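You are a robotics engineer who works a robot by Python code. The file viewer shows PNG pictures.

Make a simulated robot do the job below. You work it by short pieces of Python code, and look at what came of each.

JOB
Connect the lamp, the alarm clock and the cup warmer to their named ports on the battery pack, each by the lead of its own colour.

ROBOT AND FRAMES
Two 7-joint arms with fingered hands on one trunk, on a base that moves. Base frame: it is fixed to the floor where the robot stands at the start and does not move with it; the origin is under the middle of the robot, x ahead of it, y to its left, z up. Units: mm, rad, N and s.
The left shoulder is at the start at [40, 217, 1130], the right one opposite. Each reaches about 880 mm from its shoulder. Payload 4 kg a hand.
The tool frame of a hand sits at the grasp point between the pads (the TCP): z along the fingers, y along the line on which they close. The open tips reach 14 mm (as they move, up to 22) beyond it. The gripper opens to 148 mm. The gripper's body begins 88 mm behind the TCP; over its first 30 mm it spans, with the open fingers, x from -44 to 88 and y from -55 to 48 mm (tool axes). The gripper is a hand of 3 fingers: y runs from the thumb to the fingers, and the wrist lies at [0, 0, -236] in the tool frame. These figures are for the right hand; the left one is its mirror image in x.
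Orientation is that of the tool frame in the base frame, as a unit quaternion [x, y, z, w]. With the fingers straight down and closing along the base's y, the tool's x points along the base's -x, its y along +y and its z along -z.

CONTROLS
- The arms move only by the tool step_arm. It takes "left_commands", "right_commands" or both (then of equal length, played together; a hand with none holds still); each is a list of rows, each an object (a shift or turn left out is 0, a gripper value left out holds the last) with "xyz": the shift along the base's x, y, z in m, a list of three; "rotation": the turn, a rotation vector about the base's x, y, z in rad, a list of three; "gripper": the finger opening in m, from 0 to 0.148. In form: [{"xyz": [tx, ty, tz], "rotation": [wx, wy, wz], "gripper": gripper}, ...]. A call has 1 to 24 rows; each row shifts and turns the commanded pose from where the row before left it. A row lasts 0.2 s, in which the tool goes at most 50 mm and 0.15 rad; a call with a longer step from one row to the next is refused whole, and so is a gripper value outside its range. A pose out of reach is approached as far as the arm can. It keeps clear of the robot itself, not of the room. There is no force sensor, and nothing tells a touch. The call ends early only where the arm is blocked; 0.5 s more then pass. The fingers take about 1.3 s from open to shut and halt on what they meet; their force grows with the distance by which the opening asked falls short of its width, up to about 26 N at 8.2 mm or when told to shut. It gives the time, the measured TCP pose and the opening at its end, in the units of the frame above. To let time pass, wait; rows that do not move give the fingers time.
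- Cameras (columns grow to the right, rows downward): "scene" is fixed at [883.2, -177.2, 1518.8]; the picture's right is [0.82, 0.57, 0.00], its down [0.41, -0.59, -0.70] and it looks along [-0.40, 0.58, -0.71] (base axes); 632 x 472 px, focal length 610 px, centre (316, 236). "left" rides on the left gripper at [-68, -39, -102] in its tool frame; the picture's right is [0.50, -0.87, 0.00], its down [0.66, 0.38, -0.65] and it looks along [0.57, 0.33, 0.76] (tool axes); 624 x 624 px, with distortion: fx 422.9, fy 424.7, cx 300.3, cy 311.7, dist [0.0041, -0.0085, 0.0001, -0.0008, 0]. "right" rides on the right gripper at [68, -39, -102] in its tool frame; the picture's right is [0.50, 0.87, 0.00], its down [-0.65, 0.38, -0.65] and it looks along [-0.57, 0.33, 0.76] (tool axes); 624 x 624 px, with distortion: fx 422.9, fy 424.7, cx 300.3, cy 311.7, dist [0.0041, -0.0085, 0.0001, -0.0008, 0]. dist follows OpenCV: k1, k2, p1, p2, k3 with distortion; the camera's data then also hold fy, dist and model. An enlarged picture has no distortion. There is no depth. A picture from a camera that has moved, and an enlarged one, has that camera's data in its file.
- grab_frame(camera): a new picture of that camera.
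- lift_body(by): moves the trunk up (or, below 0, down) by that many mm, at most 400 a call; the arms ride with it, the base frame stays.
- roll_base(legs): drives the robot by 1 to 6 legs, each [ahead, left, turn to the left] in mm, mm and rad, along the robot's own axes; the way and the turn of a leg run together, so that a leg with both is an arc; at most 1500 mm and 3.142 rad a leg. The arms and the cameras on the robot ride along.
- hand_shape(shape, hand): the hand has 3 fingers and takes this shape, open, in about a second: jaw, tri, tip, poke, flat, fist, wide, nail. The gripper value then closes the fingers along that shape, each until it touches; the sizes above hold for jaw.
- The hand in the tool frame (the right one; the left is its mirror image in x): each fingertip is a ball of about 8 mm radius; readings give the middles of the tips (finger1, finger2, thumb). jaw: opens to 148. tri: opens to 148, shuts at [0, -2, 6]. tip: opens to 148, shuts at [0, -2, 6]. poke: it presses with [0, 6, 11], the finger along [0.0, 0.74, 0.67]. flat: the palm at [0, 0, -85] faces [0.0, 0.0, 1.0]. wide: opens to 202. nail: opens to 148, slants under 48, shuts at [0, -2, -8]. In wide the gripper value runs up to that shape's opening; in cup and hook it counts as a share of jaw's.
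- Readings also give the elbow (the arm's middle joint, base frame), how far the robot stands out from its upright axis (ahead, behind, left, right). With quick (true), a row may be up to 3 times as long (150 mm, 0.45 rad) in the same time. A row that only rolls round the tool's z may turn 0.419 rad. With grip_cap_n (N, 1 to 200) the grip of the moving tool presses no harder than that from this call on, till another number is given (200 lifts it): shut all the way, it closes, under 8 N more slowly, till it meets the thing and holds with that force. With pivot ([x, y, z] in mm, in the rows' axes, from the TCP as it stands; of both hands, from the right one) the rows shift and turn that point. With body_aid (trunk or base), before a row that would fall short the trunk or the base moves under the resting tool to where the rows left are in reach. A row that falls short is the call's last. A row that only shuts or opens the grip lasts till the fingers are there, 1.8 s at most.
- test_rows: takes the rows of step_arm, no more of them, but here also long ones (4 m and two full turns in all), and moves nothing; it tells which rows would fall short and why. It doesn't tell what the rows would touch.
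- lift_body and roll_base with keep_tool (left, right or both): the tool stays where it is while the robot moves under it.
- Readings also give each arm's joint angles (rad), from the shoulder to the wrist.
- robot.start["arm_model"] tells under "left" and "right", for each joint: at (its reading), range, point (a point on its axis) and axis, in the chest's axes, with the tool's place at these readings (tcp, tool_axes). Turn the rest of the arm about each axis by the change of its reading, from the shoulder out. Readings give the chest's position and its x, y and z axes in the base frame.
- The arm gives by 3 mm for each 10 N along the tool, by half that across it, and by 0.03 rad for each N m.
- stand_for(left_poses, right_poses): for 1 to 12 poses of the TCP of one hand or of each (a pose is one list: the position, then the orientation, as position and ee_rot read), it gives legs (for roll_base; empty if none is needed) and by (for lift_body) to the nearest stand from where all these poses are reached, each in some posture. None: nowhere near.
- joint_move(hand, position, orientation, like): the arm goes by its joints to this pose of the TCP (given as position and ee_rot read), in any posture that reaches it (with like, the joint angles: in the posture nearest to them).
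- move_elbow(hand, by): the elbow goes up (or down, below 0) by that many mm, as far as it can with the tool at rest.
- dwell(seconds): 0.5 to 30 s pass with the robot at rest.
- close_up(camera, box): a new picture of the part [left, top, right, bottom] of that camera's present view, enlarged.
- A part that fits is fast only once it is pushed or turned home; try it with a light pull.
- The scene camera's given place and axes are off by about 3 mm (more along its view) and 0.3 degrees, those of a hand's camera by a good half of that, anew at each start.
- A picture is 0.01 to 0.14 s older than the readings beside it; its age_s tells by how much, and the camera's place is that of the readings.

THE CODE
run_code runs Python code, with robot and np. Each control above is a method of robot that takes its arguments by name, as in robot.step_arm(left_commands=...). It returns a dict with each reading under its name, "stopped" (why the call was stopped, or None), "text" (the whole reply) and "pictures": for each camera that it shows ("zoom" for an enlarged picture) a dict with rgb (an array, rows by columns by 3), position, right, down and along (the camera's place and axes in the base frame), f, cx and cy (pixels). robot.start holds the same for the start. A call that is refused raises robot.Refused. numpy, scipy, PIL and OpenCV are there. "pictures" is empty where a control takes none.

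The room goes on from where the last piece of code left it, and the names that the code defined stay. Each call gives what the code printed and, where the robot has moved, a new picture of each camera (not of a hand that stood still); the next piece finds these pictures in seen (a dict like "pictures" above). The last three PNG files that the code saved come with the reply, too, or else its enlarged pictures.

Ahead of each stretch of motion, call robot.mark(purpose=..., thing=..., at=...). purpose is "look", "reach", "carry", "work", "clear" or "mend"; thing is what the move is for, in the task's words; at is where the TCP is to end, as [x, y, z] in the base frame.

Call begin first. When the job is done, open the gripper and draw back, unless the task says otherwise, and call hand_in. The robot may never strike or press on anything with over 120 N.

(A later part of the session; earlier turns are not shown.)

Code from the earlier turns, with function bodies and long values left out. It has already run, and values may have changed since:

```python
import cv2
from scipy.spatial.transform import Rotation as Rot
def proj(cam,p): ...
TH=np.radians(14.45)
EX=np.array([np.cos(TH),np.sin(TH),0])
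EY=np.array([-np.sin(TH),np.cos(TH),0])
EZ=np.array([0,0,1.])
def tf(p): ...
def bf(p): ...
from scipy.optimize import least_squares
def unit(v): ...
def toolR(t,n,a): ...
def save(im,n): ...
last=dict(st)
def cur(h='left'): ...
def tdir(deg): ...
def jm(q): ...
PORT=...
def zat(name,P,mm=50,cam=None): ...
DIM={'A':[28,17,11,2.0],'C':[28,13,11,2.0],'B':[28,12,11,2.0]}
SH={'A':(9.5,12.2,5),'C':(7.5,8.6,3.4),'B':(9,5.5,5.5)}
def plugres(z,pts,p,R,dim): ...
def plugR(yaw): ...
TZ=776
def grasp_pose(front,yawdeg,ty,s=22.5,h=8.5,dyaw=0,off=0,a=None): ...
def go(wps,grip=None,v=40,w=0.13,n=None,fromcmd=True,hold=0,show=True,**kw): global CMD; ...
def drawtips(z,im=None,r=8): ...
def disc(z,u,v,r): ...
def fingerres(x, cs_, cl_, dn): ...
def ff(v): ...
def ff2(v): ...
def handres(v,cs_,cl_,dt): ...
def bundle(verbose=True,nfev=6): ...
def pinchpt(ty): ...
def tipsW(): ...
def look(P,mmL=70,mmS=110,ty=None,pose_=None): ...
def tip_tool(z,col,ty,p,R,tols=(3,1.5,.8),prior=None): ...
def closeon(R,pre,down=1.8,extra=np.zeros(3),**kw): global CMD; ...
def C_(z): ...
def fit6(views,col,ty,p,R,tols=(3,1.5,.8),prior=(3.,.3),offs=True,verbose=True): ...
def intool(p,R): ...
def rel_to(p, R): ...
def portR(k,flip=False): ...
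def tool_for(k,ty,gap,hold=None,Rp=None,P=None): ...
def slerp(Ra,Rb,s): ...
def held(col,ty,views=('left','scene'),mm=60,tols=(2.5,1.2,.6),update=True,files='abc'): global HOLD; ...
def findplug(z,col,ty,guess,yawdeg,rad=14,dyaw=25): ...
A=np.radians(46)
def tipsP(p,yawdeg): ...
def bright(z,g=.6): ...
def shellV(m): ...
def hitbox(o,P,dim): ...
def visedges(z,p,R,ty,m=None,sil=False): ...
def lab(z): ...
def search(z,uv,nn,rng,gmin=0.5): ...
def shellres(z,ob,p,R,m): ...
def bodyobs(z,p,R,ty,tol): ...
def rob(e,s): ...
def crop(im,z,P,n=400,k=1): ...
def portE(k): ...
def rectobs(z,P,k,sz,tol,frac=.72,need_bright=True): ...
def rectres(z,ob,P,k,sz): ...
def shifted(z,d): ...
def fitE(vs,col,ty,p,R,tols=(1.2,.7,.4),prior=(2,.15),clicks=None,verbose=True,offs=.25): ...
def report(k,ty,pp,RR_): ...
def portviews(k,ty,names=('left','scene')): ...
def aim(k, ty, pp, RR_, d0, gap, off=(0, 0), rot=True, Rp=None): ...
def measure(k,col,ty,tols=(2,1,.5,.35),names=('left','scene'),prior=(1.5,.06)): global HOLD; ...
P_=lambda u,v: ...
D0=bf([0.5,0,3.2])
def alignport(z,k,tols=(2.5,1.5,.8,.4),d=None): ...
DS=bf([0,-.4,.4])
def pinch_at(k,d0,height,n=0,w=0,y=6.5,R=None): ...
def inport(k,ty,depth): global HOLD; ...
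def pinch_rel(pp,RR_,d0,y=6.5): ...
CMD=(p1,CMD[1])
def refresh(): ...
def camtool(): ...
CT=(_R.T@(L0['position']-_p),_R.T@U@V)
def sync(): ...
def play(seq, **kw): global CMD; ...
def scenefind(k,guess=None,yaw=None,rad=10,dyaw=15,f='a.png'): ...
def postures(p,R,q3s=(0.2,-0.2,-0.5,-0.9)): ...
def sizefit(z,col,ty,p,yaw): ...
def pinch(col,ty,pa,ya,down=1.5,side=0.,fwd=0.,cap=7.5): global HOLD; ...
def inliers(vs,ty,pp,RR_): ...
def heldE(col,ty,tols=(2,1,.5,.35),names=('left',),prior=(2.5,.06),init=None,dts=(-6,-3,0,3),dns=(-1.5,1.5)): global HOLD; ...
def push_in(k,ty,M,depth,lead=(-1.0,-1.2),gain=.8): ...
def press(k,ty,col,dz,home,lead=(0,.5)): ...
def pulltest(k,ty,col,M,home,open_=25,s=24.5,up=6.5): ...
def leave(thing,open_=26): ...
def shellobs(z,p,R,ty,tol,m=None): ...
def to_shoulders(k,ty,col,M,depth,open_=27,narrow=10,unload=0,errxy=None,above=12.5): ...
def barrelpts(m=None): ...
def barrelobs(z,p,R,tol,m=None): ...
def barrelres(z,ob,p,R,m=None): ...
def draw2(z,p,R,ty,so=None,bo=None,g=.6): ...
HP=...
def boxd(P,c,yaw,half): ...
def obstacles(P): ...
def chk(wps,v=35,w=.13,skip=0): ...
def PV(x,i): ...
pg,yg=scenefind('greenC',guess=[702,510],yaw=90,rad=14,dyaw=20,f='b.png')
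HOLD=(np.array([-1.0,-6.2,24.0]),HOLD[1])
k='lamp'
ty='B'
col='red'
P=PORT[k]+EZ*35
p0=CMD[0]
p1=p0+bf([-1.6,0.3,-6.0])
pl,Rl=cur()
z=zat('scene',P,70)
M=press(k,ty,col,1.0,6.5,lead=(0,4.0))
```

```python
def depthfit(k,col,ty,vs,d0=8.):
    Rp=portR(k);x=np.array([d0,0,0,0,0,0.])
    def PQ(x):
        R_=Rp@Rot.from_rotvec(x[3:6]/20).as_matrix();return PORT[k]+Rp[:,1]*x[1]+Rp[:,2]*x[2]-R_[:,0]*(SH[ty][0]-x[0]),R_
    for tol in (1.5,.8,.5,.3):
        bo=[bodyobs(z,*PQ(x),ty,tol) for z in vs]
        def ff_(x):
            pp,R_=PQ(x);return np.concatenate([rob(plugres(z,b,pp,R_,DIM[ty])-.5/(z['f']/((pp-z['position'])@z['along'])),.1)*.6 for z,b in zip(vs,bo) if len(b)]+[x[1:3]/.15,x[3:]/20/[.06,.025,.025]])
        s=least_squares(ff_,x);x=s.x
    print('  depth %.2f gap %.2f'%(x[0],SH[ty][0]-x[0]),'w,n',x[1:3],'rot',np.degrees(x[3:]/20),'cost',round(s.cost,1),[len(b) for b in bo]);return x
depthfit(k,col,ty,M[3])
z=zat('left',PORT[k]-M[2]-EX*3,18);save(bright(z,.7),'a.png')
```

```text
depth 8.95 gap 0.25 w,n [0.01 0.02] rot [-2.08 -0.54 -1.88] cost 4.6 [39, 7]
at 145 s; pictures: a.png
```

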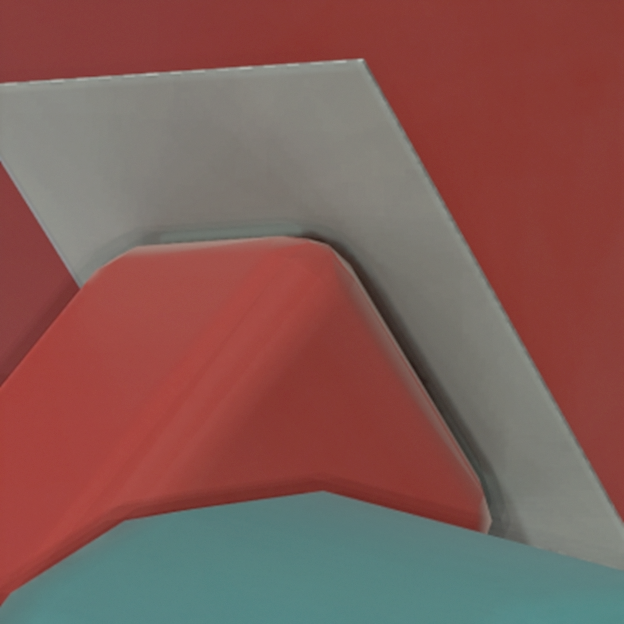

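```python
def pulltest2(k,ty,col,M,home,open_=19,s=25.5,up=6.5,first=3.,d0=None):
    d0=D0 if d0 is None else d0;Rp=portR(k);p0,Rl=CMD
    goal=PORT[k]-d0+EZ*(SH[ty][0]-home+s)+Rp[:,2]*0.5-Rl@np.array([0,7.,6.])
    pside=goal.copy();pside[:2]=p0[:2]+(goal-p0)[:2]*.4;print('move',tf(pside-p0))
    robot.mark(purpose='work',thing='light pull on the %s plug'%col,at=[float(v) for v in pside+EZ*up])
    play([(p0+EZ*first,None),(p0+EZ*first,open_),(pside,open_),(pside,0),(pside,0),(pside+EZ*up*.5,None),(pside+EZ*up,None),(pside+EZ*up,None)],grip_cap_n=3.5)
    sync();inport(k,ty,home);M=measure(k,col,ty,tols=(2.5,1.2,.6,.35),prior=(1,.04));depthfit(k,col,ty,M[3],home)
    pl,Rl=cur();print((np.array(last['left_fingertips'])@Rl.T+pl+M[2]-M[0])@M[1]);return M
M=pulltest2(k,ty,col,M,8.9,d0=bf([1.2,0,3.0]))
```

```text
move [-0.2   0.11 -0.94]
stopped None | t 148.7 | L [761.41  36.15 833.4 ] z [ 0.64  0.04 -0.77] x [-0.01  1.    0.04] w 4.8 
   q [0.929, 0.607, -0.929, 1.695, 1.021, -1.85, 1.613] elbow [461. 257. 958.] tips [[-12.0, 4.6, 5.5], [12.8, 5.0, 5.9], [0.2, -5.8, 4.8]] chest [84.5, -37.9, 1131.0]
   err [-1.15  0.42 -2.3 ] [-1.32 -1.03 -1.98]
  align left [ 0.69 -0.92  2.21] n [0, 11, 14, 5] rms 0.01
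  align scene [-0.05 -0.32  0.51] n [2, 0, 3, 11] rms 0.009
  fit cost 5.1 n [(0, 27), (0, 7)] sd [0.23 0.26 0.22 1.4  0.51 0.88] offs [ 0.08 -0.08]
tip vs port: above -9.27  w -0.36  n -0.51 | rot about t,w,n [-0.51  1.68 -0.68]
  in hand change (t,w,n) [-0.61 -1.16 -0.04] [-0.51  1.68 -0.68]
  depth 9.14 gap 0.06 w,n [-0.05  0.01] rot [-0.44  0.91  0.2 ] cost 4.1 [26, 5]
[[-27.24  10.97   3.14]
 [-27.94 -13.83   3.03]
 [-21.74  -1.25  11.97]]
at 149 s; pictures: scene, a.png, b.png
```

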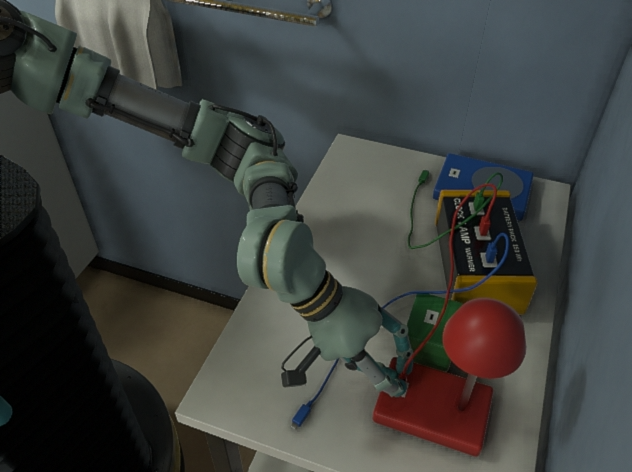

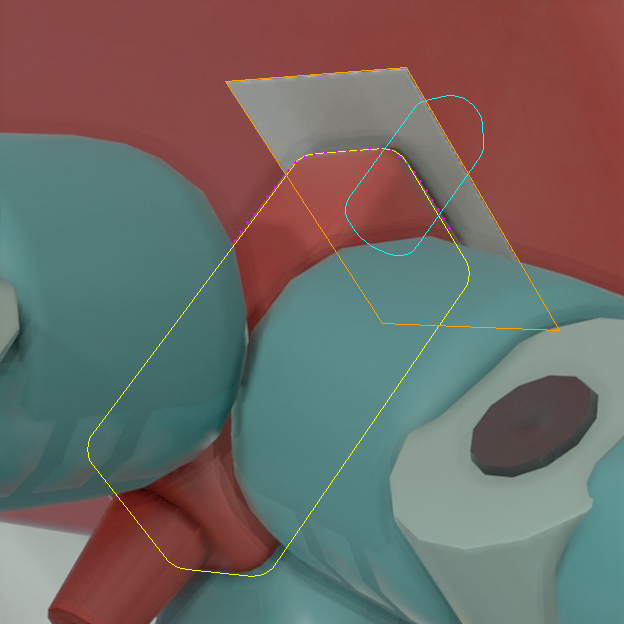

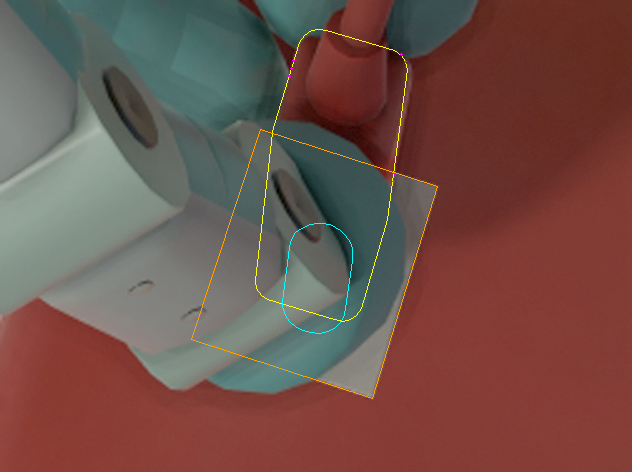

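```python
ZCLIP=None;AVOID=None
zs=shifted(C_(zat('scene',bf([712,490,790]),110)),DS)
pg,Rg,ims=fitE([zs],'green','C',pg,plugR(np.radians(yg)+TH),tols=(1.5,1,.5,.3),prior=(1.0,.05));yg=float(np.degrees(np.arctan2(*tf(Rg[:,0])[[1,0]])));print(tf(pg),yg)
im=ims[0]
def line(im,z,A_,B_,c=(255,160,0)): cv2.polylines(im,[np.round(proj(z,bf([A_,B_]))).astype(np.int32)],False,c,1)
for X in (726,730,734):
    line(im,zs,[X,440,TZ+1],[X,560,TZ+1],(255,160,0));line(im,zs,[X,440,803],[X,560,803],(0,255,255))
for Y in (444,450): line(im,zs,[720,Y,TZ+1],[750,Y,TZ+1],(255,0,255))
save(im,'a.png')
z=zat('scene',bf([700,420,790]),220);save(bright(z,.7),'b.png')
# finger joints from the earlier left picture at opening 27 (dots on the finger sides)
def fingerdot(uv,sgn,side):
    d=cv2.undistortPoints(np.array([[uv]],float),np.array([[422.9,0,300.3],[0,424.7,311.7],[0,0,1]]),np.array([0.0041,-0.0085,0.0001,-0.0008,0]))[0,0]
    dr=CT[1]@np.r_[d,1];o=CT[0];rad=np.array([sgn*.866,.5,0]) if sgn else np.array([0,-1.,0]);nn=np.cross([0,0,1.],rad);nn*=np.sign(nn@o)
    t=(side-nn@o)/(nn@dr);P=o+t*dr;return (P-nn*side).round(1),t
print(CT[0]);
for s_ in (9,10,11): print(s_,fingerdot((412,240),0,s_),fingerdot((550,267),0,s_+2))
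for s_ in (9,10,11): print(s_,fingerdot((198,218),-1,s_),fingerdot((97,268),-1,s_+2))
```

```text
fit cost 3.6 n [(15, 91)] sd [0.28 0.71 0.61 0.54 0.24 0.14] offs []
[702.59 506.27 785.12] 85.41607476129352
[ -67.29  -38.21 -102.79]
9 (array([  0. , -34.8, -16.3]), np.float64(99.54990422693652)) (array([ -0. , -54.2, -43.9]), np.float64(71.18692650161537))
10 (array([  0. , -34.8, -17.8]), np.float64(97.84204268556462)) (array([  0. , -53.9, -44.9]), np.float64(69.92226275170293))
11 (array([  0. , -34.9, -19.3]), np.float64(96.13418114419271)) (array([  0. , -53.6, -46. ]), np.float64(68.65759900179049))
9 (array([-31. ,  17.9,  -6.7]), np.float64(106.55944362199223)) (array([-42.4,  24.5, -40.6]), np.float64(75.50930409565615))
10 (array([-31. ,  17.9,  -8.4]), np.float64(104.71363446317808)) (array([-42.3,  24.4, -41.7]), np.float64(74.15440265137013))
11 (array([-31.1,  17.9, -10.1]), np.float64(102.86782530436395)) (array([-42.1,  24.3, -42.8]), np.float64(72.79950120708412))
at 149 s; pictures: a.png, b.png
```

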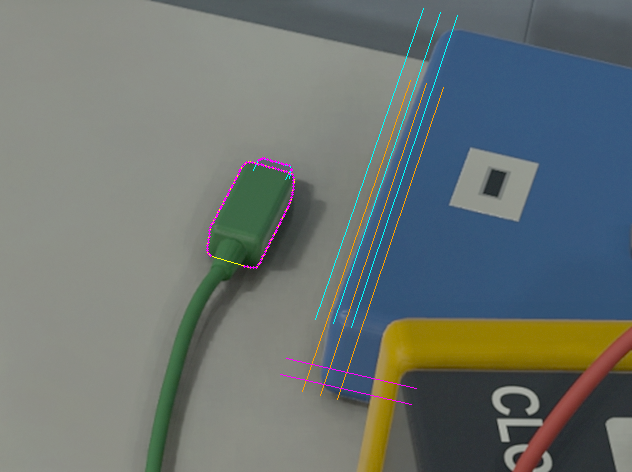

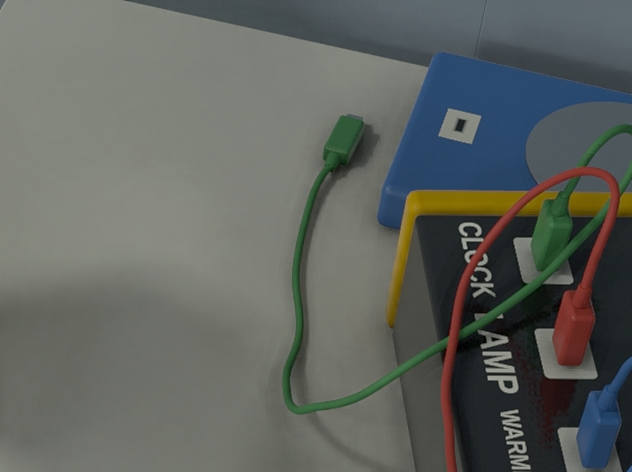

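```python
PLUGGED=['pW','pL','pC','lamp']
HPbak=HP.copy()
def hp_for(w):
    e=(w-27)*.36
    return np.array([[-19-e,11.4+e*.55,6,9],[19+e,11.4+e*.55,6,9],[-31-e*.8,18+e*.45,-14,11.5],[31+e*.8,18+e*.45,-14,11.5],[-42-e*.4,24+e*.2,-44,14],[42+e*.4,24+e*.2,-44,14],[-40,25,-80,14],[40,25,-80,14],[0,-21.5-e*1.35,6,9],[0,-35-e,-16,11.5],[0,-54-e*.5,-45,14],[0,-40,-80,14],[0,0,-112,50],[0,0,-160,42],[0,0,-200,40],[0,0,-236,48],[-68,-39,-102,22],[-36.5-e*.6,21+e*.3,-29,12],[36.5+e*.6,21+e*.3,-29,12]],float)
OFFL=np.array([-3.5,5.5,-1.])
def obstacles(P):
    o={'table':P[:,2]-TZ,'wall':628-P[:,1]}
    o['pack']=boxd(P,np.array([835,305,817]),19,np.array([62,104,38]))
    o['clock']=boxd(P,np.array([792,136,810]),0,np.array([35,38,30]))
    o['lamp']=boxd(P,np.array([820,38,793]),0,np.array([72,45,13]))
    o['head']=np.linalg.norm(P-[851,33,965],axis=1)-55
    o['warmer']=boxd(P,np.array([804.5,495,793])+OFFL,0,np.array([75,55,13]))
    for k in PLUGGED: c=tf(PORT[k]);o[k]=boxd(P,c+[0,0,20],0,np.array([6,9,20]))
    return o
HP=hp_for(36);psi=52
RS=toolR(tdir(psi),EZ,A);tipR=HP[1,:3];print(tf(RS@tipR),tf(RS@HP[0,:3]))
tip0=bf(np.array([718,480,TZ+8])+OFFL);pS=tip0-RS@tipR
P=tf(HP[:,:3]@RS.T+pS);print(np.c_[P.round(),(obstacles(P)['warmer']-HP[:,3]).round(1),(obstacles(P)['pack']-HP[:,3]).round(1),(P[:,2]-TZ-HP[:,3]).round(1)])
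postures(pS,RS)
p0,R0=CMD
wps=[(p0-R0[:,2]*32+EZ*14,R0),(bf([680,130,905]),slerp(R0,RS,.2)),(bf([665,330,905]),slerp(R0,RS,.72)),(pS+EZ*55+bf([-14,-22,0]),RS),(pS+EZ*25-EX*2,RS)]
path=chk(wps,v=38)
```

```text
[ 14.54 -17.51 -13.65] [-20.51   9.88 -13.65]
[[679.  513.  787.   37.6 135.3  -2. ]
 [714.  485.  787.    2.5  96.9  -2. ]
 [659.  505.  797.   55.5 136.3   4.9]
 [712.  464.  797.    2.6  74.7   4.9]
 [636.  491.  814.   76.6 137.9  19.5]
 [704.  438.  814.   10.8  52.9  19.5]
 [622.  469.  838.   95.  133.5  44.2]
 [685.  419.  838.   44.8  53.7  44.2]
 [714.  521.  815.    7.1 130.3  26.1]
 [709.  515.  840.   26.9 123.9  47.8]
 [704.  508.  872.   56.7 117.7  77.9]
 [682.  480.  885.   77.7 104.   91. ]
 [650.  440.  879.   55.8  60.6  48.5]
 [629.  412.  912.  106.2  88.3  89.8]
 [611.  390.  940.  145.6 116.3 119.6]
 [595.  369.  965.  172.  136.1 136.6]
 [618.  508.  900.  121.8 160.3  97.6]
 [647.  498.  805.   66.6 137.3  13. ]
 [708.  451.  805.    6.   64.   13. ]]
   [ 0.3   0.74  0.2   1.48  0.55 -1.7  -1.76] [327. 358. 888.]
   [ 0.3   1.03 -0.2   1.48  0.78 -1.62 -1.42] [321. 420. 956.]
   [ 0.41  1.16 -0.5   1.48  0.86 -1.54 -1.28] [327. 439. 999.]
   [ 0.64  1.26 -0.9   1.48  0.92 -1.44 -1.16] [ 338.  448. 1038.]
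rows 23
0 [755.  35. 852.] [(7, 'lamp', 1), (35, 'clock', 1)]
1 [737.  36. 879.] [(32, 'lamp', 0), (51, 'clock', 1)]
2 [717.  53. 890.] [(49, 'lamp', 0), (57, 'clock', 1)]
3 [698.  82. 899.] [(68, 'clock', 1), (70, 'lamp', 0)]
4 [684. 113. 904.] [(80, 'clock', 0), (93, 'lamp', 0)]
5 [679. 138. 905.] [(83, 'clock', 1), (100, 'table', 8)]
6 [676. 158. 905.] [(84, 'clock', 1), (102, 'table', 8)]
7 [674. 178. 905.] [(85, 'clock', 1), (104, 'table', 8)]
8 [672. 196. 905.] [(89, 'clock', 1), (103, 'table', 0)]
9 [670. 215. 905.] [(95, 'clock', 1), (101, 'table', 0)]
10 [668. 233. 905.] [(100, 'table', 0), (101, 'pack', 1)]
11 [667. 251. 905.] [(97, 'pack', 1), (99, 'table', 0)]
12 [666. 269. 905.] [(92, 'pack', 1), (98, 'table', 0)]
13 [665. 289. 905.] [(88, 'pack', 1), (97, 'table', 0)]
14 [665. 310. 905.] [(82, 'pack', 1), (97, 'table', 0)]
15 [665. 332. 905.] [(77, 'pack', 1), (97, 'table', 0)]
16 [666. 358. 903.] [(68, 'pack', 1), (95, 'table', 0)]
17 [669. 386. 897.] [(56, 'pack', 1), (90, 'table', 0)]
18 [672. 416. 888.] [(50, 'pack', 1), (81, 'table', 0)]
19 [677. 444. 876.] [(47, 'pack', 3), (61, 'warmer', 1)]
20 [683. 471. 862.] [(43, 'warmer', 1), (48, 'pack', 5)]
21 [692. 494. 841.] [(20, 'warmer', 1), (38, 'table', 0)]
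22 [698. 503. 826.] [(6, 'warmer', 1), (23, 'table', 0)]
every row is in reach
left fingertips at the last pose, as now bent (base frame): [[539.0, 667.0, 818.0], [562.0, 657.0, 818.0], [553.0, 669.0, 826.0]]
at 149 s; pictures: scene
```

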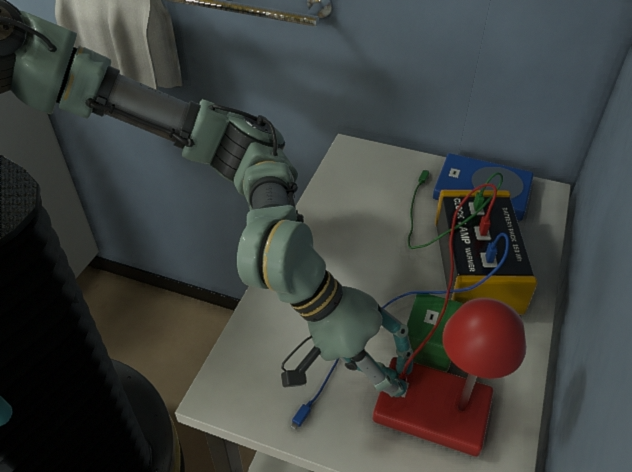

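```python
p0,R0=leave('red barrel plug in the lamp',open_=22)
robot.mark(purpose='reach',thing='small green plug',at=[float(v) for v in pS])
wps=[(p0-R0[:,2]*34+EZ*14,R0),(bf([680,130,905]),slerp(R0,RS,.2)),(bf([665,330,905]),slerp(R0,RS,.72)),(pS+EZ*55+bf([-14,-22,0]),RS),(pS+EZ*25-EX*2,RS)]
go(wps,grip=lambda i,n:22 if i<3 else 36,v=38)
sync();a,b=look(pg-tdir(yg)*12+bf(OFFL),70,100)
pa,ya,im=findplug(a,'green','C',pg+bf(OFFL),yg,rad=8,dyaw=10);pp,RR_,im=sizefit(a,'green','C',pa,ya);save(im,'a.png');print(tipsW())
zw=C_(zat('left',PORT['warmer']+bf(OFFL),60));save(bright(zw,.7),'b.png')
```

```text
stopped None | t 150.4 | L [759.9  35.5 841.6] z [ 0.64  0.04 -0.77] x [-0.01  1.    0.04] w 22.2 
   q [0.935, 0.609, -0.923, 1.712, 1.04, -1.878, 1.627] elbow [459. 259. 959.] tips [[-16.9, 9.8, 5.9], [15.6, 9.4, 5.2], [0.1, -18.4, 5.7]] chest [84.1, -38.1, 1131.0]
   err [-0.1  -0.06 -1.17] [-1.21 -4.18 -3.31]
stopped None | t 155.5 | L [699.51 503.27 826.  ] z [ 0.44  0.56 -0.7 ] x [ 0.79 -0.62 -0.  ] w 36.0 
   q [0.674, 1.309, -0.876, 1.539, 0.988, -1.51, -1.157] elbow [ 331.  455. 1052.] tips [[-22.7, 12.2, 5.6], [21.5, 12.8, 5.7], [0.1, -24.9, 5.9]] chest [82.3, -37.9, 1128.8]
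   rows 23 err [1.56 0.26 0.09] [-2.94  6.02 -0.83]
left greenC [700.8  511.31 785.1 ] yaw 85.7 n 157 rms 0.05
  fit cost 2.7 n [(8, 83)] sd [0.26 0.07 0.39 1.1  0.89 0.58] offs []
  size fit [701.18 511.26 784.68] t [0.08 1.   0.  ]
[[678.51 515.09 812.55]
 [713.08 487.54 812.08]
 [712.53 521.54 838.96]]
at 156 s; pictures: scene, left, a.png, b.png
```

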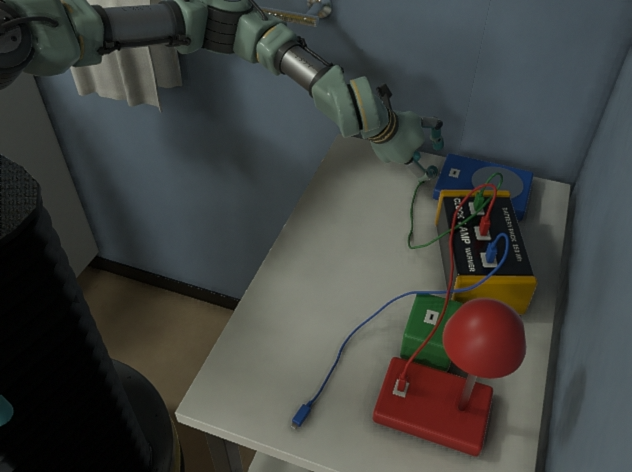

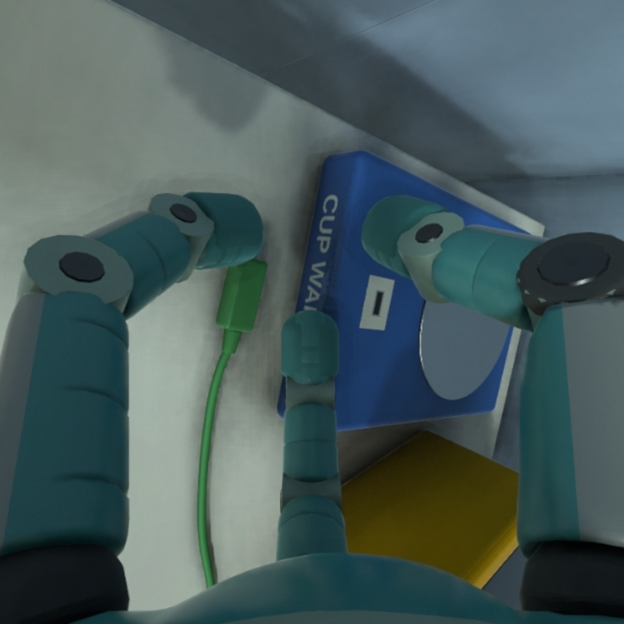

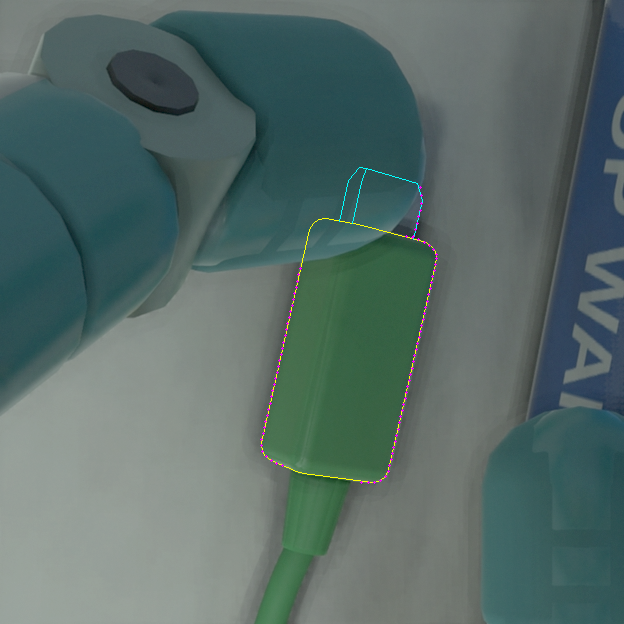

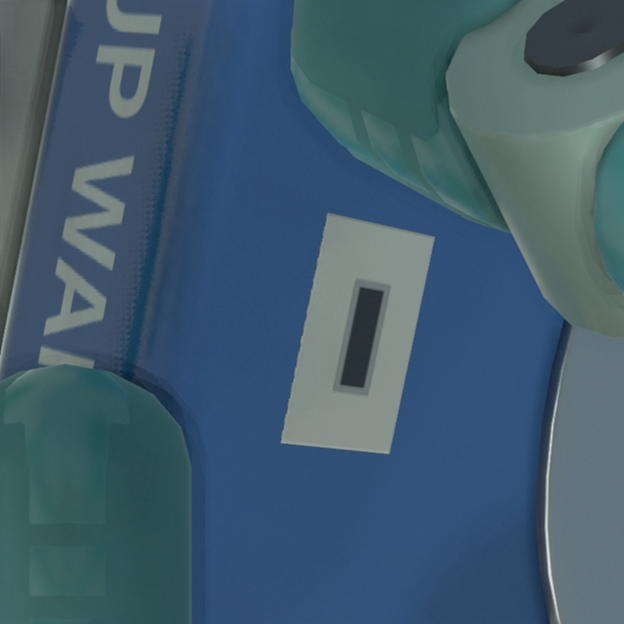

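```python
zw['name']='left';_D0=D0.copy();D0=bf([1.5,-5,.5]);zwa=alignport(zw,'warmer');D0=_D0
# hole and rim of the small port
HOL=[]
for sz0 in ((3.6,8.8),(5.0,10.2)):
    xs=np.r_[sz0,0,0]
    e1,e2=portE('warmer')
    for tol in (.5,.3):
        ob_=rectobs(zwa,PORT['warmer']+e1*xs[2]+e2*xs[3],'warmer',xs[:2],tol,frac=.6,need_bright=False)
        xs=least_squares(lambda v:rob(rectres(zwa,ob_,PORT['warmer']+e1*v[2]+e2*v[3],'warmer',v[:2]),.1),xs).x
    print(xs);HOL.append(tuple(xs[:2]))
HOLES={'warmer':HOL,'clock':HOL}
pl,Rl=cur();tR=np.array(last['left_fingertips'])[1]
def pose_tip(tip,psi_):
    R_=toolR(tdir(psi_),EZ,A);return rel_to(bf(tip)-R_@tR,R_)
w1=pose_tip([716.6,486,806],52);w2=pose_tip([716.8,485.5,788.4],52);w3=pose_tip([704,486,788.2],55);w4=pose_tip([687,487.5,788.2],62)
go([w1,w2],n=4,hold=1);print(tipsW())
sync();a=zat('left',bf([712,490,788]),70);save(bright(a,.7),'a.png')
```

```text
align left [ 0.8  -4.91  0.89] n [14, 14, 14, 14] rms 0.032
[3.58 9.61 0.39 0.01]
[ 4.49  9.61 -0.06  0.01]
stopped None | t 156.7 | L [700.13 502.07 801.  ] z [ 0.44  0.56 -0.7 ] x [ 0.79 -0.62 -0.  ] w 36.0 
   q [0.648, 1.276, -0.888, 1.501, 0.937, -1.464, -1.147] elbow [ 336.  448. 1040.] tips [[-22.7, 12.2, 5.6], [21.8, 11.7, 6.2], [0.1, -24.9, 5.9]] chest [82.1, -38.1, 1128.8]
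   rows 5 err [-1.49  1.17 -1.26] [-6.56  5.68 -3.58]
[[679.47 512.53 788.38]
 [714.97 485.69 788.27]
 [713.56 519.02 814.69]]
at 157 s; pictures: scene, left, a.png
```

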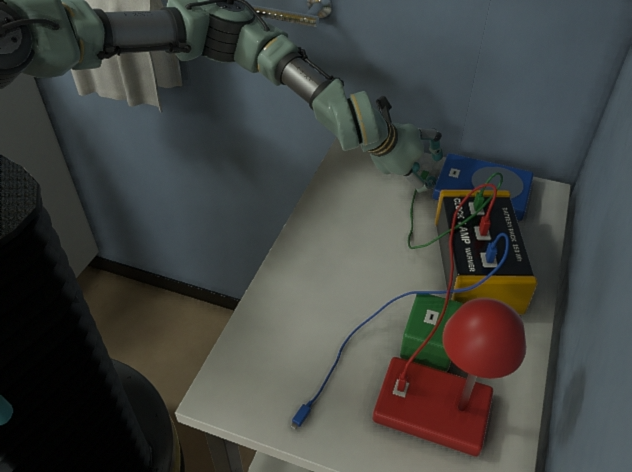

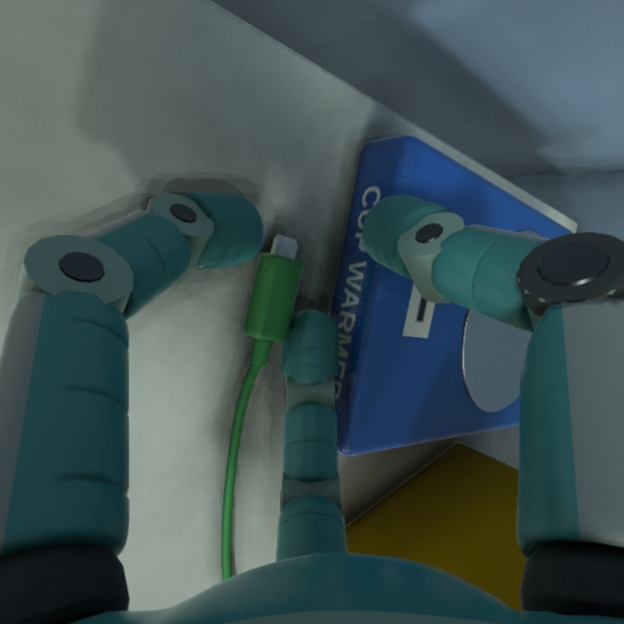

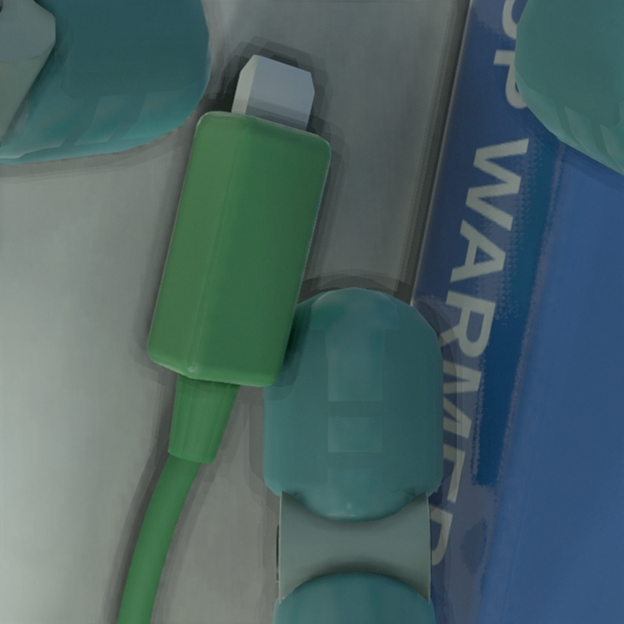

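```python
robot.mark(purpose='reach',thing='small green plug (drawn clear of the warmer)',at=[float(v) for v in w4[0]])
go([(w3[0]+EZ*1.0,w3[1]),(w4[0]+EZ*1.2,w4[1])],n=6,hold=1)
sync();print(tipsW())
a=zat('left',bf([680,496,785]),75)
pa,ya,im=findplug(a,'green','C',bf([682,510,785]),72,rad=14,dyaw=25);pp,RR_,im=sizefit(a,'green','C',pa,ya);save(im,'a.png');print(tipsP(pp,ya))
```

```text
stopped None | t 158.3 | L [669.1  499.85 803.5 ] z [ 0.34  0.63 -0.7 ] x [ 0.88 -0.47  0.  ] w 37.5 
   q [0.634, 1.276, -0.88, 1.567, 1.031, -1.695, -0.899] elbow [ 334.  452. 1039.] tips [[-22.9, 12.9, 5.4], [21.6, 12.5, 6.3], [0.1, -24.9, 5.9]] chest [82.2, -38.1, 1128.8]
   rows 7 err [ 0.01 -0.37  0.24] [-7.21  2.13 -0.82]
[[645.38 508.91 789.7 ]
 [685.11 488.83 789.37]
 [678.24 521.72 816.43]]
left greenC [669.   511.42 785.1 ] yaw 92.4 n 203 rms 0.05
  fit cost 9.1 n [(36, 86)] sd [0.18 0.09 0.27 0.81 0.56 0.4 ] offs []
  size fit [668.78 511.57 785.61] t [-0.04  1.    0.  ]
[[ -1.67  23.49   4.09]
 [-23.4  -15.35   3.77]
 [  9.75  -9.88  30.82]]
at 158 s; pictures: scene, left, a.png
```

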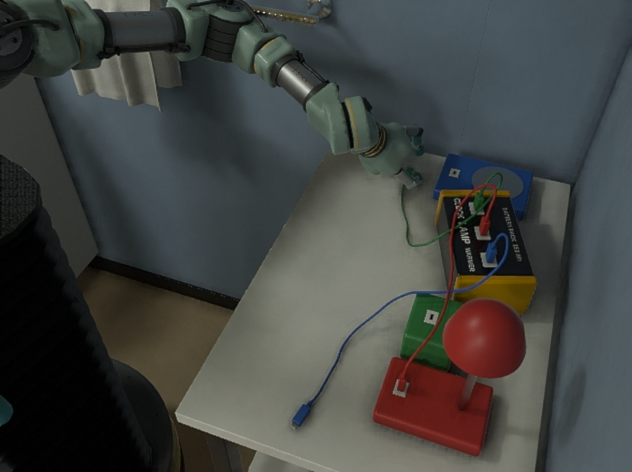

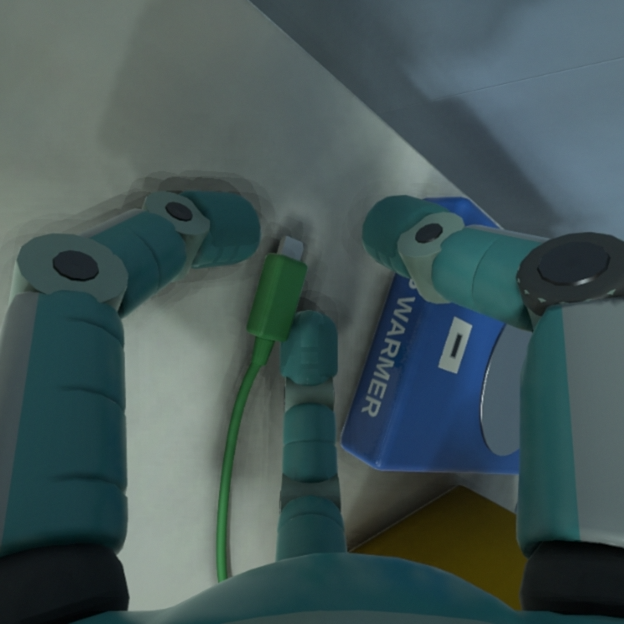

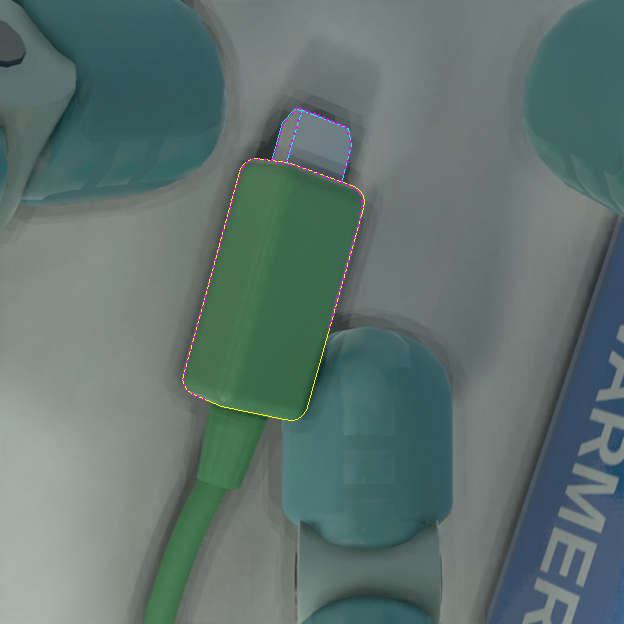

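```python
pa=pp.copy();pa[2]=TZ+4.85
pG,RG=grasp_pose(pa,ya,'C',s=20.8,h=9.6)
HP=hp_for(28);P=tf(HP[:,:3]@RG.T+pG);print((obstacles(P)['warmer']-HP[:,3]).round(1))
pc,Rc=rel_to(pG,RG)
robot.mark(purpose='reach',thing='small green plug',at=[float(v) for v in pc])
mid=(CMD[0]+pc)/2+EZ*1.5+EX*.8
go([(mid,slerp(CMD[1],Rc,.5)),(pc,Rc)],grip=lambda i,n:36 if i<2 else (32 if i<4 else 28),n=6,hold=1)
sync();a=zat('left',pa-tdir(ya)*12,60)
pp,RR_,ims=fitE([C_(a)],'green','C',pa,plugR(np.radians(ya)+TH),tols=(3,2,1,.5,.3),prior=(2.5,.04));ya=float(np.degrees(np.arctan2(*tf(RR_[:,0])[[1,0]])));save(ims[0],'a.png');print(tf(pp),ya);print(tipsP(pp,ya),tipsW())
```

```text
[ 66.6  27.9  75.2  12.7  82.9   0.8  89.1  30.   48.6  53.6  72.4  82.6  46.2  94.3 132.8 158.8 132.3  79.6   6.2]
stopped None | t 160.2 | L [669.71 490.19 801.3 ] z [-0.03  0.72 -0.7 ] x [ 1.    0.04 -0.  ] w 27.9 
   q [0.826, 0.984, -0.82, 1.182, 1.215, -2.231, -0.482] elbow [405. 379. 998.] tips [[-18.7, 10.8, 6.0], [18.3, 9.6, 5.5], [-0.3, -21.7, 5.1]] chest [82.5, -38.4, 1128.8]
   rows 7 err [-0.97  0.42  0.75] [-8.38  2.74 -2.69]
  fit cost 10.9 n [(30, 90)] sd [0.09 0.16 0.21 0.91 0.48 0.31] offs []
[667.58 509.92 784.25] 93.86998641831795
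[[-20.27  18.55   3.62]
 [-20.72 -18.46   4.66]
 [  1.18  -0.5   27.54]] [[650.44 488.44 787.87]
 [687.39 490.49 788.91]
 [667.99 511.13 811.79]]
at 160 s; pictures: scene, left, a.png
```

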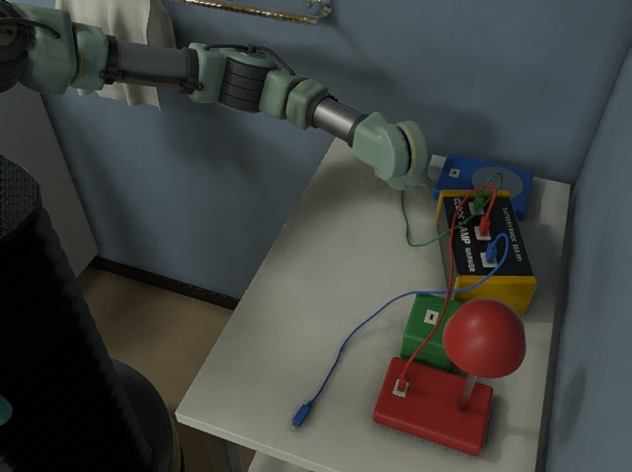

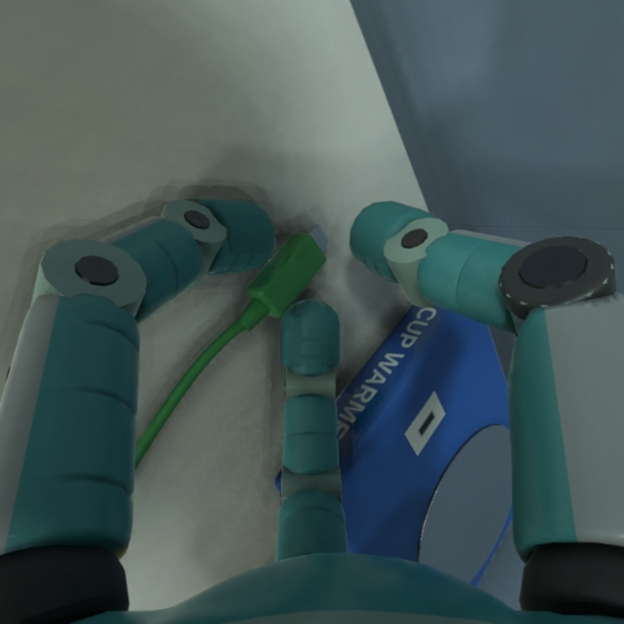

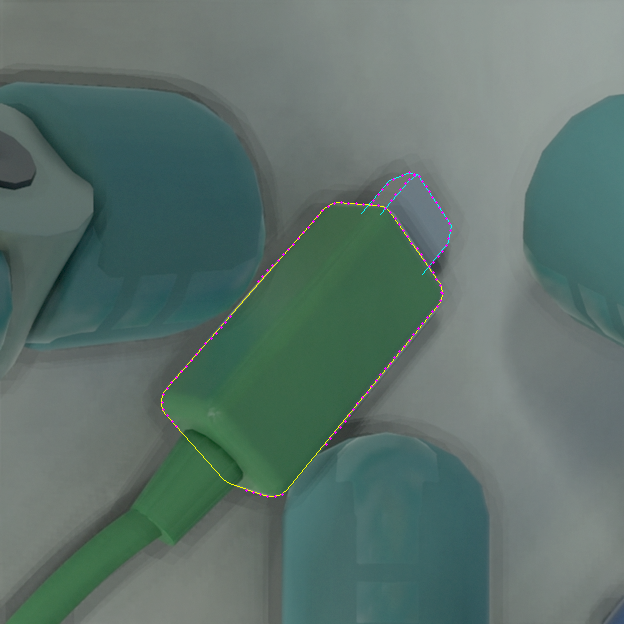

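```python
pa=pp.copy()
p1=CMD[0]-tdir(ya)*3.0
play([(p1,None)])
pinch('green','C',pa,ya,down=2.0,side=0.,fwd=0.,cap=7.5)
robot.mark(purpose='carry',thing='small green plug',at=[float(v) for v in PORT['clock']+EZ*30])
p0,R0=CMD
play([(p0+EZ*6,None),(p0+EZ*14-EY*2-EX*1,None),(p0+EZ*22-EY*6-EX*3,None)])
HOLD=(np.array([-1.5,-6.4,24.6]),HOLD[1])
vs=heldE('green','C',init=HOLD)
```

```text
stopped None | t 161.1 | L [670.61 487.27 799.4 ] z [-0.03  0.72 -0.7 ] x [ 1.    0.04 -0.  ] w 28.1 
   q [0.826, 0.979, -0.82, 1.183, 1.215, -2.236, -0.475] elbow [402. 378. 993.] tips [[-18.6, 10.0, 6.1], [18.9, 9.4, 6.0], [-0.3, -21.7, 5.1]] chest [83.8, -39.1, 1129.4]
   err [-0.27  0.5  -1.15] [-8.38  2.74 -2.69]
stopped None | t 163.3 | L [671.97 488.57 797.8 ] z [-0.04  0.72 -0.69] x [ 1.    0.04 -0.01] w 7.2 
   q [0.824, 0.977, -0.822, 1.178, 1.21, -2.227, -0.478] elbow [404. 378. 996.] tips [[-11.9, 5.1, 5.5], [12.9, 5.1, 4.9], [0.4, -3.6, 4.3]] chest [84.0, -38.9, 1129.4]
   err [ 1.1   1.8  -0.75] [-7.22  6.32 -0.86]
[[660.01 488.47 790.4 ]
 [684.81 489.12 790.63]
 [672.13 494.18 797.4 ]]
stopped None | t 164.5 | L [667.78 481.5  820.3 ] z [-0.03  0.72 -0.7 ] x [ 1.    0.04 -0.  ] w 7.2 
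   q [0.833, 0.998, -0.794, 1.25, 1.29, -2.346, -0.41] elbow [ 399.  383. 1004.] tips [[-11.9, 5.1, 5.5], [11.6, 4.9, 4.4], [0.4, -3.6, 4.3]] chest [84.0, -38.8, 1129.4]
   err [-0.1   0.72 -0.25] [-8.3   3.53 -4.51]
  inliers 38.5 in tool [ 0.88 -5.54 29.1 ] change (t,w,n) [ 2.59 -2.41 -3.76] [ 0.85  2.   -0.21]
  tips in plug [[-24.4, 13.3, 7.8], [-25.6, -10.1, 8.8], [-19.7, 1.0, 15.1]]
at 165 s; pictures: scene, left, a.png
```

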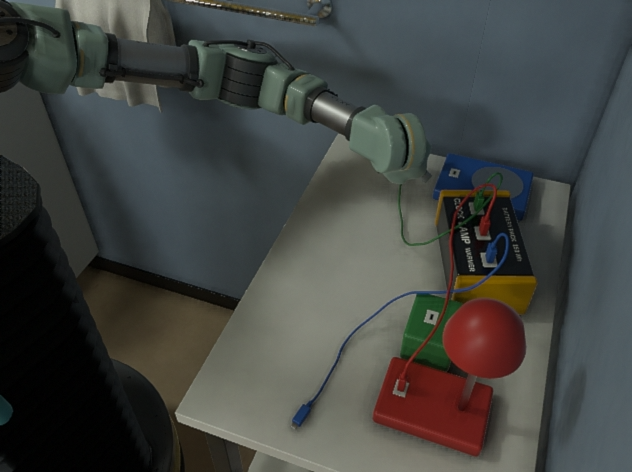

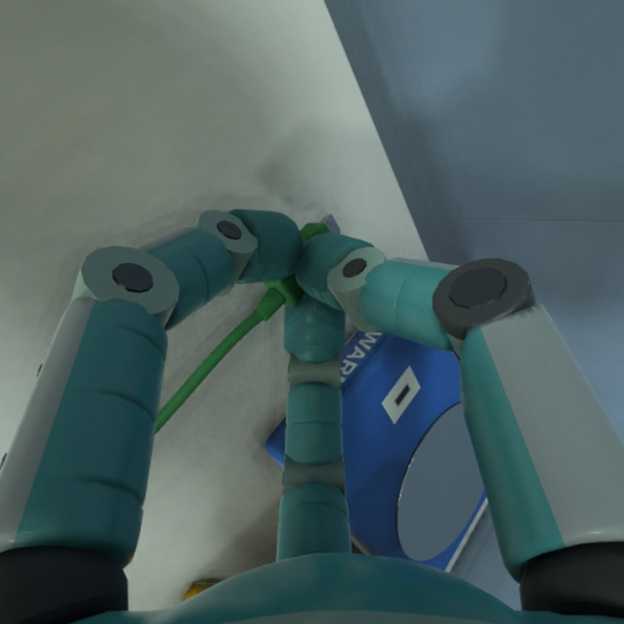

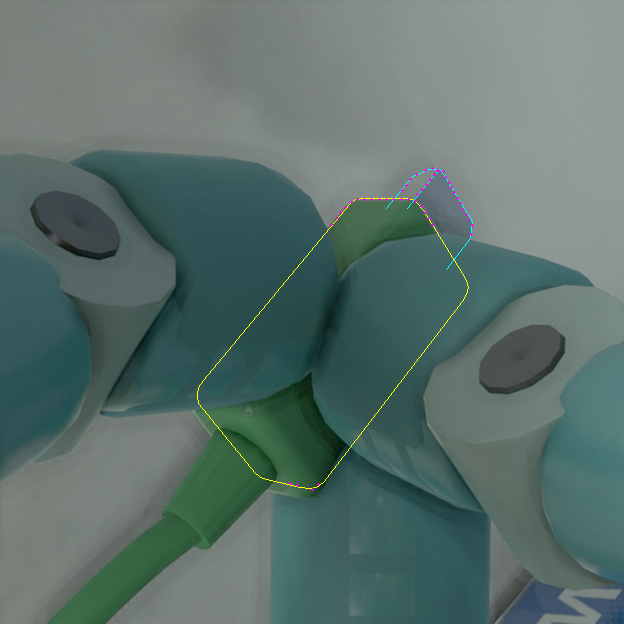

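```python
k='clock';ty='C';col='green'
pl,Rl=cur();zz_=vs[0];pp=pl+Rl@HOLD[0];RR_=Rl@HOLD[1];best=None
for dd in (2,3,4,5,6):
    q=pp-unit(pp+RR_[:,0]*3-zz_['position'])*dd
    p2,R2,ims=fitE([zz_],col,ty,q,RR_,tols=(.8,.5,.3),prior=(1.5,.04),verbose=False);n=inliers([zz_],ty,p2,R2);print(dd,n,intool(p2,R2)[0])
    if best is None or n>best[0]: best=(n,p2,R2,ims)
HOLD=intool(best[1],best[2]);save(best[3][0],'a.png');print(((np.array(last['left_fingertips'])-HOLD[0])@HOLD[1]).round(1))
zs=shifted(C_(zat('scene',bf([785,150,860]),170)),DS);save(bright(zs,.7),'b.png')
zr_=C_(zat('right',bf([785,150,860]),210));save(bright(zr_,.7),'c.png')
```

```text
2 36.099999999999994 [-1.05 -6.36 25.14]
3 37.099999999999994 [-1.19 -6.43 24.85]
4 37.099999999999994 [-1.29 -6.48 24.64]
5 37.099999999999994 [-1.4  -6.53 24.43]
6 37.099999999999994 [-1.52 -6.59 24.18]
[[-21.9  11.3   3.9]
 [-23.2 -12.2   5. ]
 [-17.4  -1.   11.4]]
at 165 s; pictures: a.png, b.png, c.png
```

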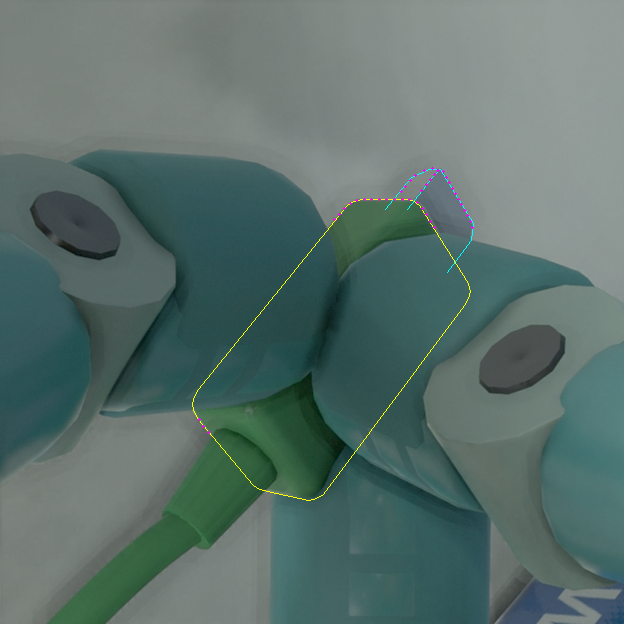

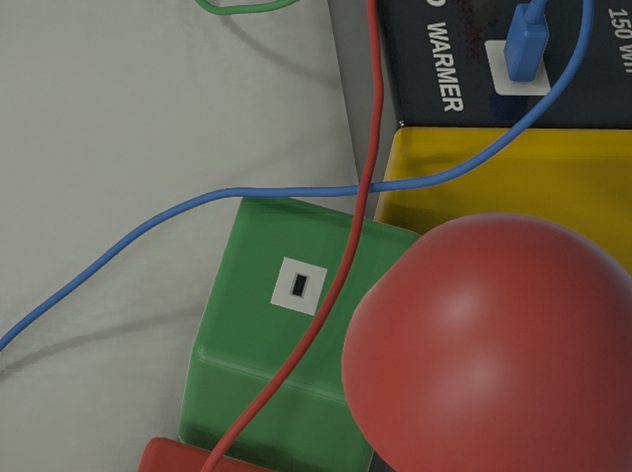

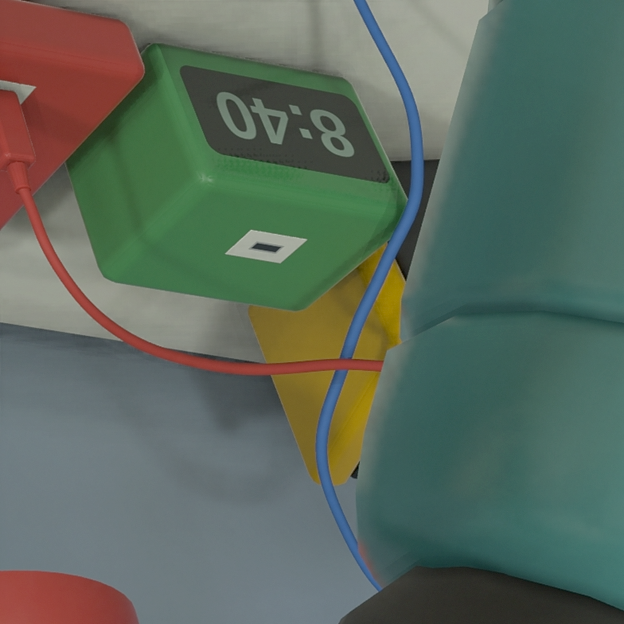

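```python
def cable3d(za_,pa_,zb_,pb_):
    from scipy.interpolate import splprep,splev
    def dense(p): p=np.array(p,float);t,_=splprep(p.T,s=0,k=min(3,len(p)-1));return np.array(splev(np.linspace(0,1,400),t)).T
    def rays(z,uv): d=z['along']+((uv[:,0]-z['cx'])/z['f'])[:,None]*z['right']+((uv[:,1]-z['cy'])/z['f'])[:,None]*z['down'];return d/np.linalg.norm(d,axis=1)[:,None]
    Da=rays(za_,dense(pa_))[::25];Db=rays(zb_,dense(pb_));oa,ob_=za_['position'],zb_['position'];out=[]
    for d in Da:
        n=np.cross(d,Db);dist=abs(n@(ob_-oa))/np.linalg.norm(n,axis=1);j=dist.argmin()
        if dist[j]<1:
            t=np.linalg.lstsq(np.c_[d,-Db[j]],ob_-oa,rcond=None)[0];out.append(oa+d*t[0])
    return tf(np.array(out))
RC=cable3d(zs,[(210,465),(270,390),(320,320),(350,255),(366,180),(378,100),(375,10)],zr_,[(25,195),(55,265),(100,317),(160,352),(230,367),(300,367),(380,365)])
print(RC.round())
BC=cable3d(zs,[(5,345),(80,280),(150,224),(230,193),(320,191),(400,185),(470,165),(540,110),(583,45)],zr_,[(362,0),(395,65),(415,130),(414,200),(385,275),(348,350),(323,420),(332,495),(365,570)])
print(BC.round())
pI,RI=tool_for(k,ty,12,P=PORT[k]-bf([1,0,3]));print(tf(pI),tf(RI.T));postures(pI,RI)
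HP=hp_for(10);print(tf(HP[:,:3]@RI.T+pI).round())
```

```text
[[776.  40. 859.]
 [780.  46. 866.]
 [784.  54. 872.]
 [788.  63. 875.]
 [792.  74. 877.]
 [796.  85. 878.]
 [799.  97. 878.]
 [801. 111. 878.]
 [802. 126. 876.]
 [802. 143. 873.]
 [801. 159. 871.]
 [800. 176. 869.]]
[[704. 138. 798.]
 [713. 149. 807.]
 [722. 158. 817.]
 [734. 166. 826.]
 [753. 126. 889.]
 [768. 113. 913.]
 [778. 167. 855.]
 [793. 167. 861.]
 [807. 192. 840.]
 [821. 161. 886.]
 [833. 169. 890.]
 [843. 176. 897.]
 [851. 184. 908.]]
[774.64 137.19 878.39] [[-0.    1.    0.02]
 [ 0.75 -0.01  0.66]
 [ 0.66  0.02 -0.75]]
   [ 0.67  0.13  0.2   1.73  0.67 -2.11  0.7 ] [414. 131. 867.]
   [ 0.67  0.48 -0.2   1.73  0.96 -2.03  1.1 ] [420. 242. 894.]
   [ 0.76  0.69 -0.5   1.73  1.07 -1.88  1.28] [429. 299. 939.]
   [ 0.96  0.86 -0.9   1.73  1.13 -1.67  1.44] [ 440.  338. 1001.]
[[ 785.  124.  879.]
 [ 785.  150.  879.]
 [ 777.  111.  898.]
 [ 777.  163.  900.]
 [ 763.   96.  926.]
 [ 763.  176.  927.]
 [ 741.   95.  954.]
 [ 741.  175.  956.]
 [ 769.  137.  865.]
 [ 742.  137.  872.]
 [ 707.  137.  879.]
 [ 692.  136.  912.]
 [ 701.  135.  963.]
 [ 670.  134.  999.]
 [ 643.  133. 1029.]
 [ 620.  132. 1056.]
 [ 679.   68.  928.]
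 [ 770.  104.  912.]
 [ 770.  169.  914.]]
at 165 s; pictures: none, as the robot has not moved
```

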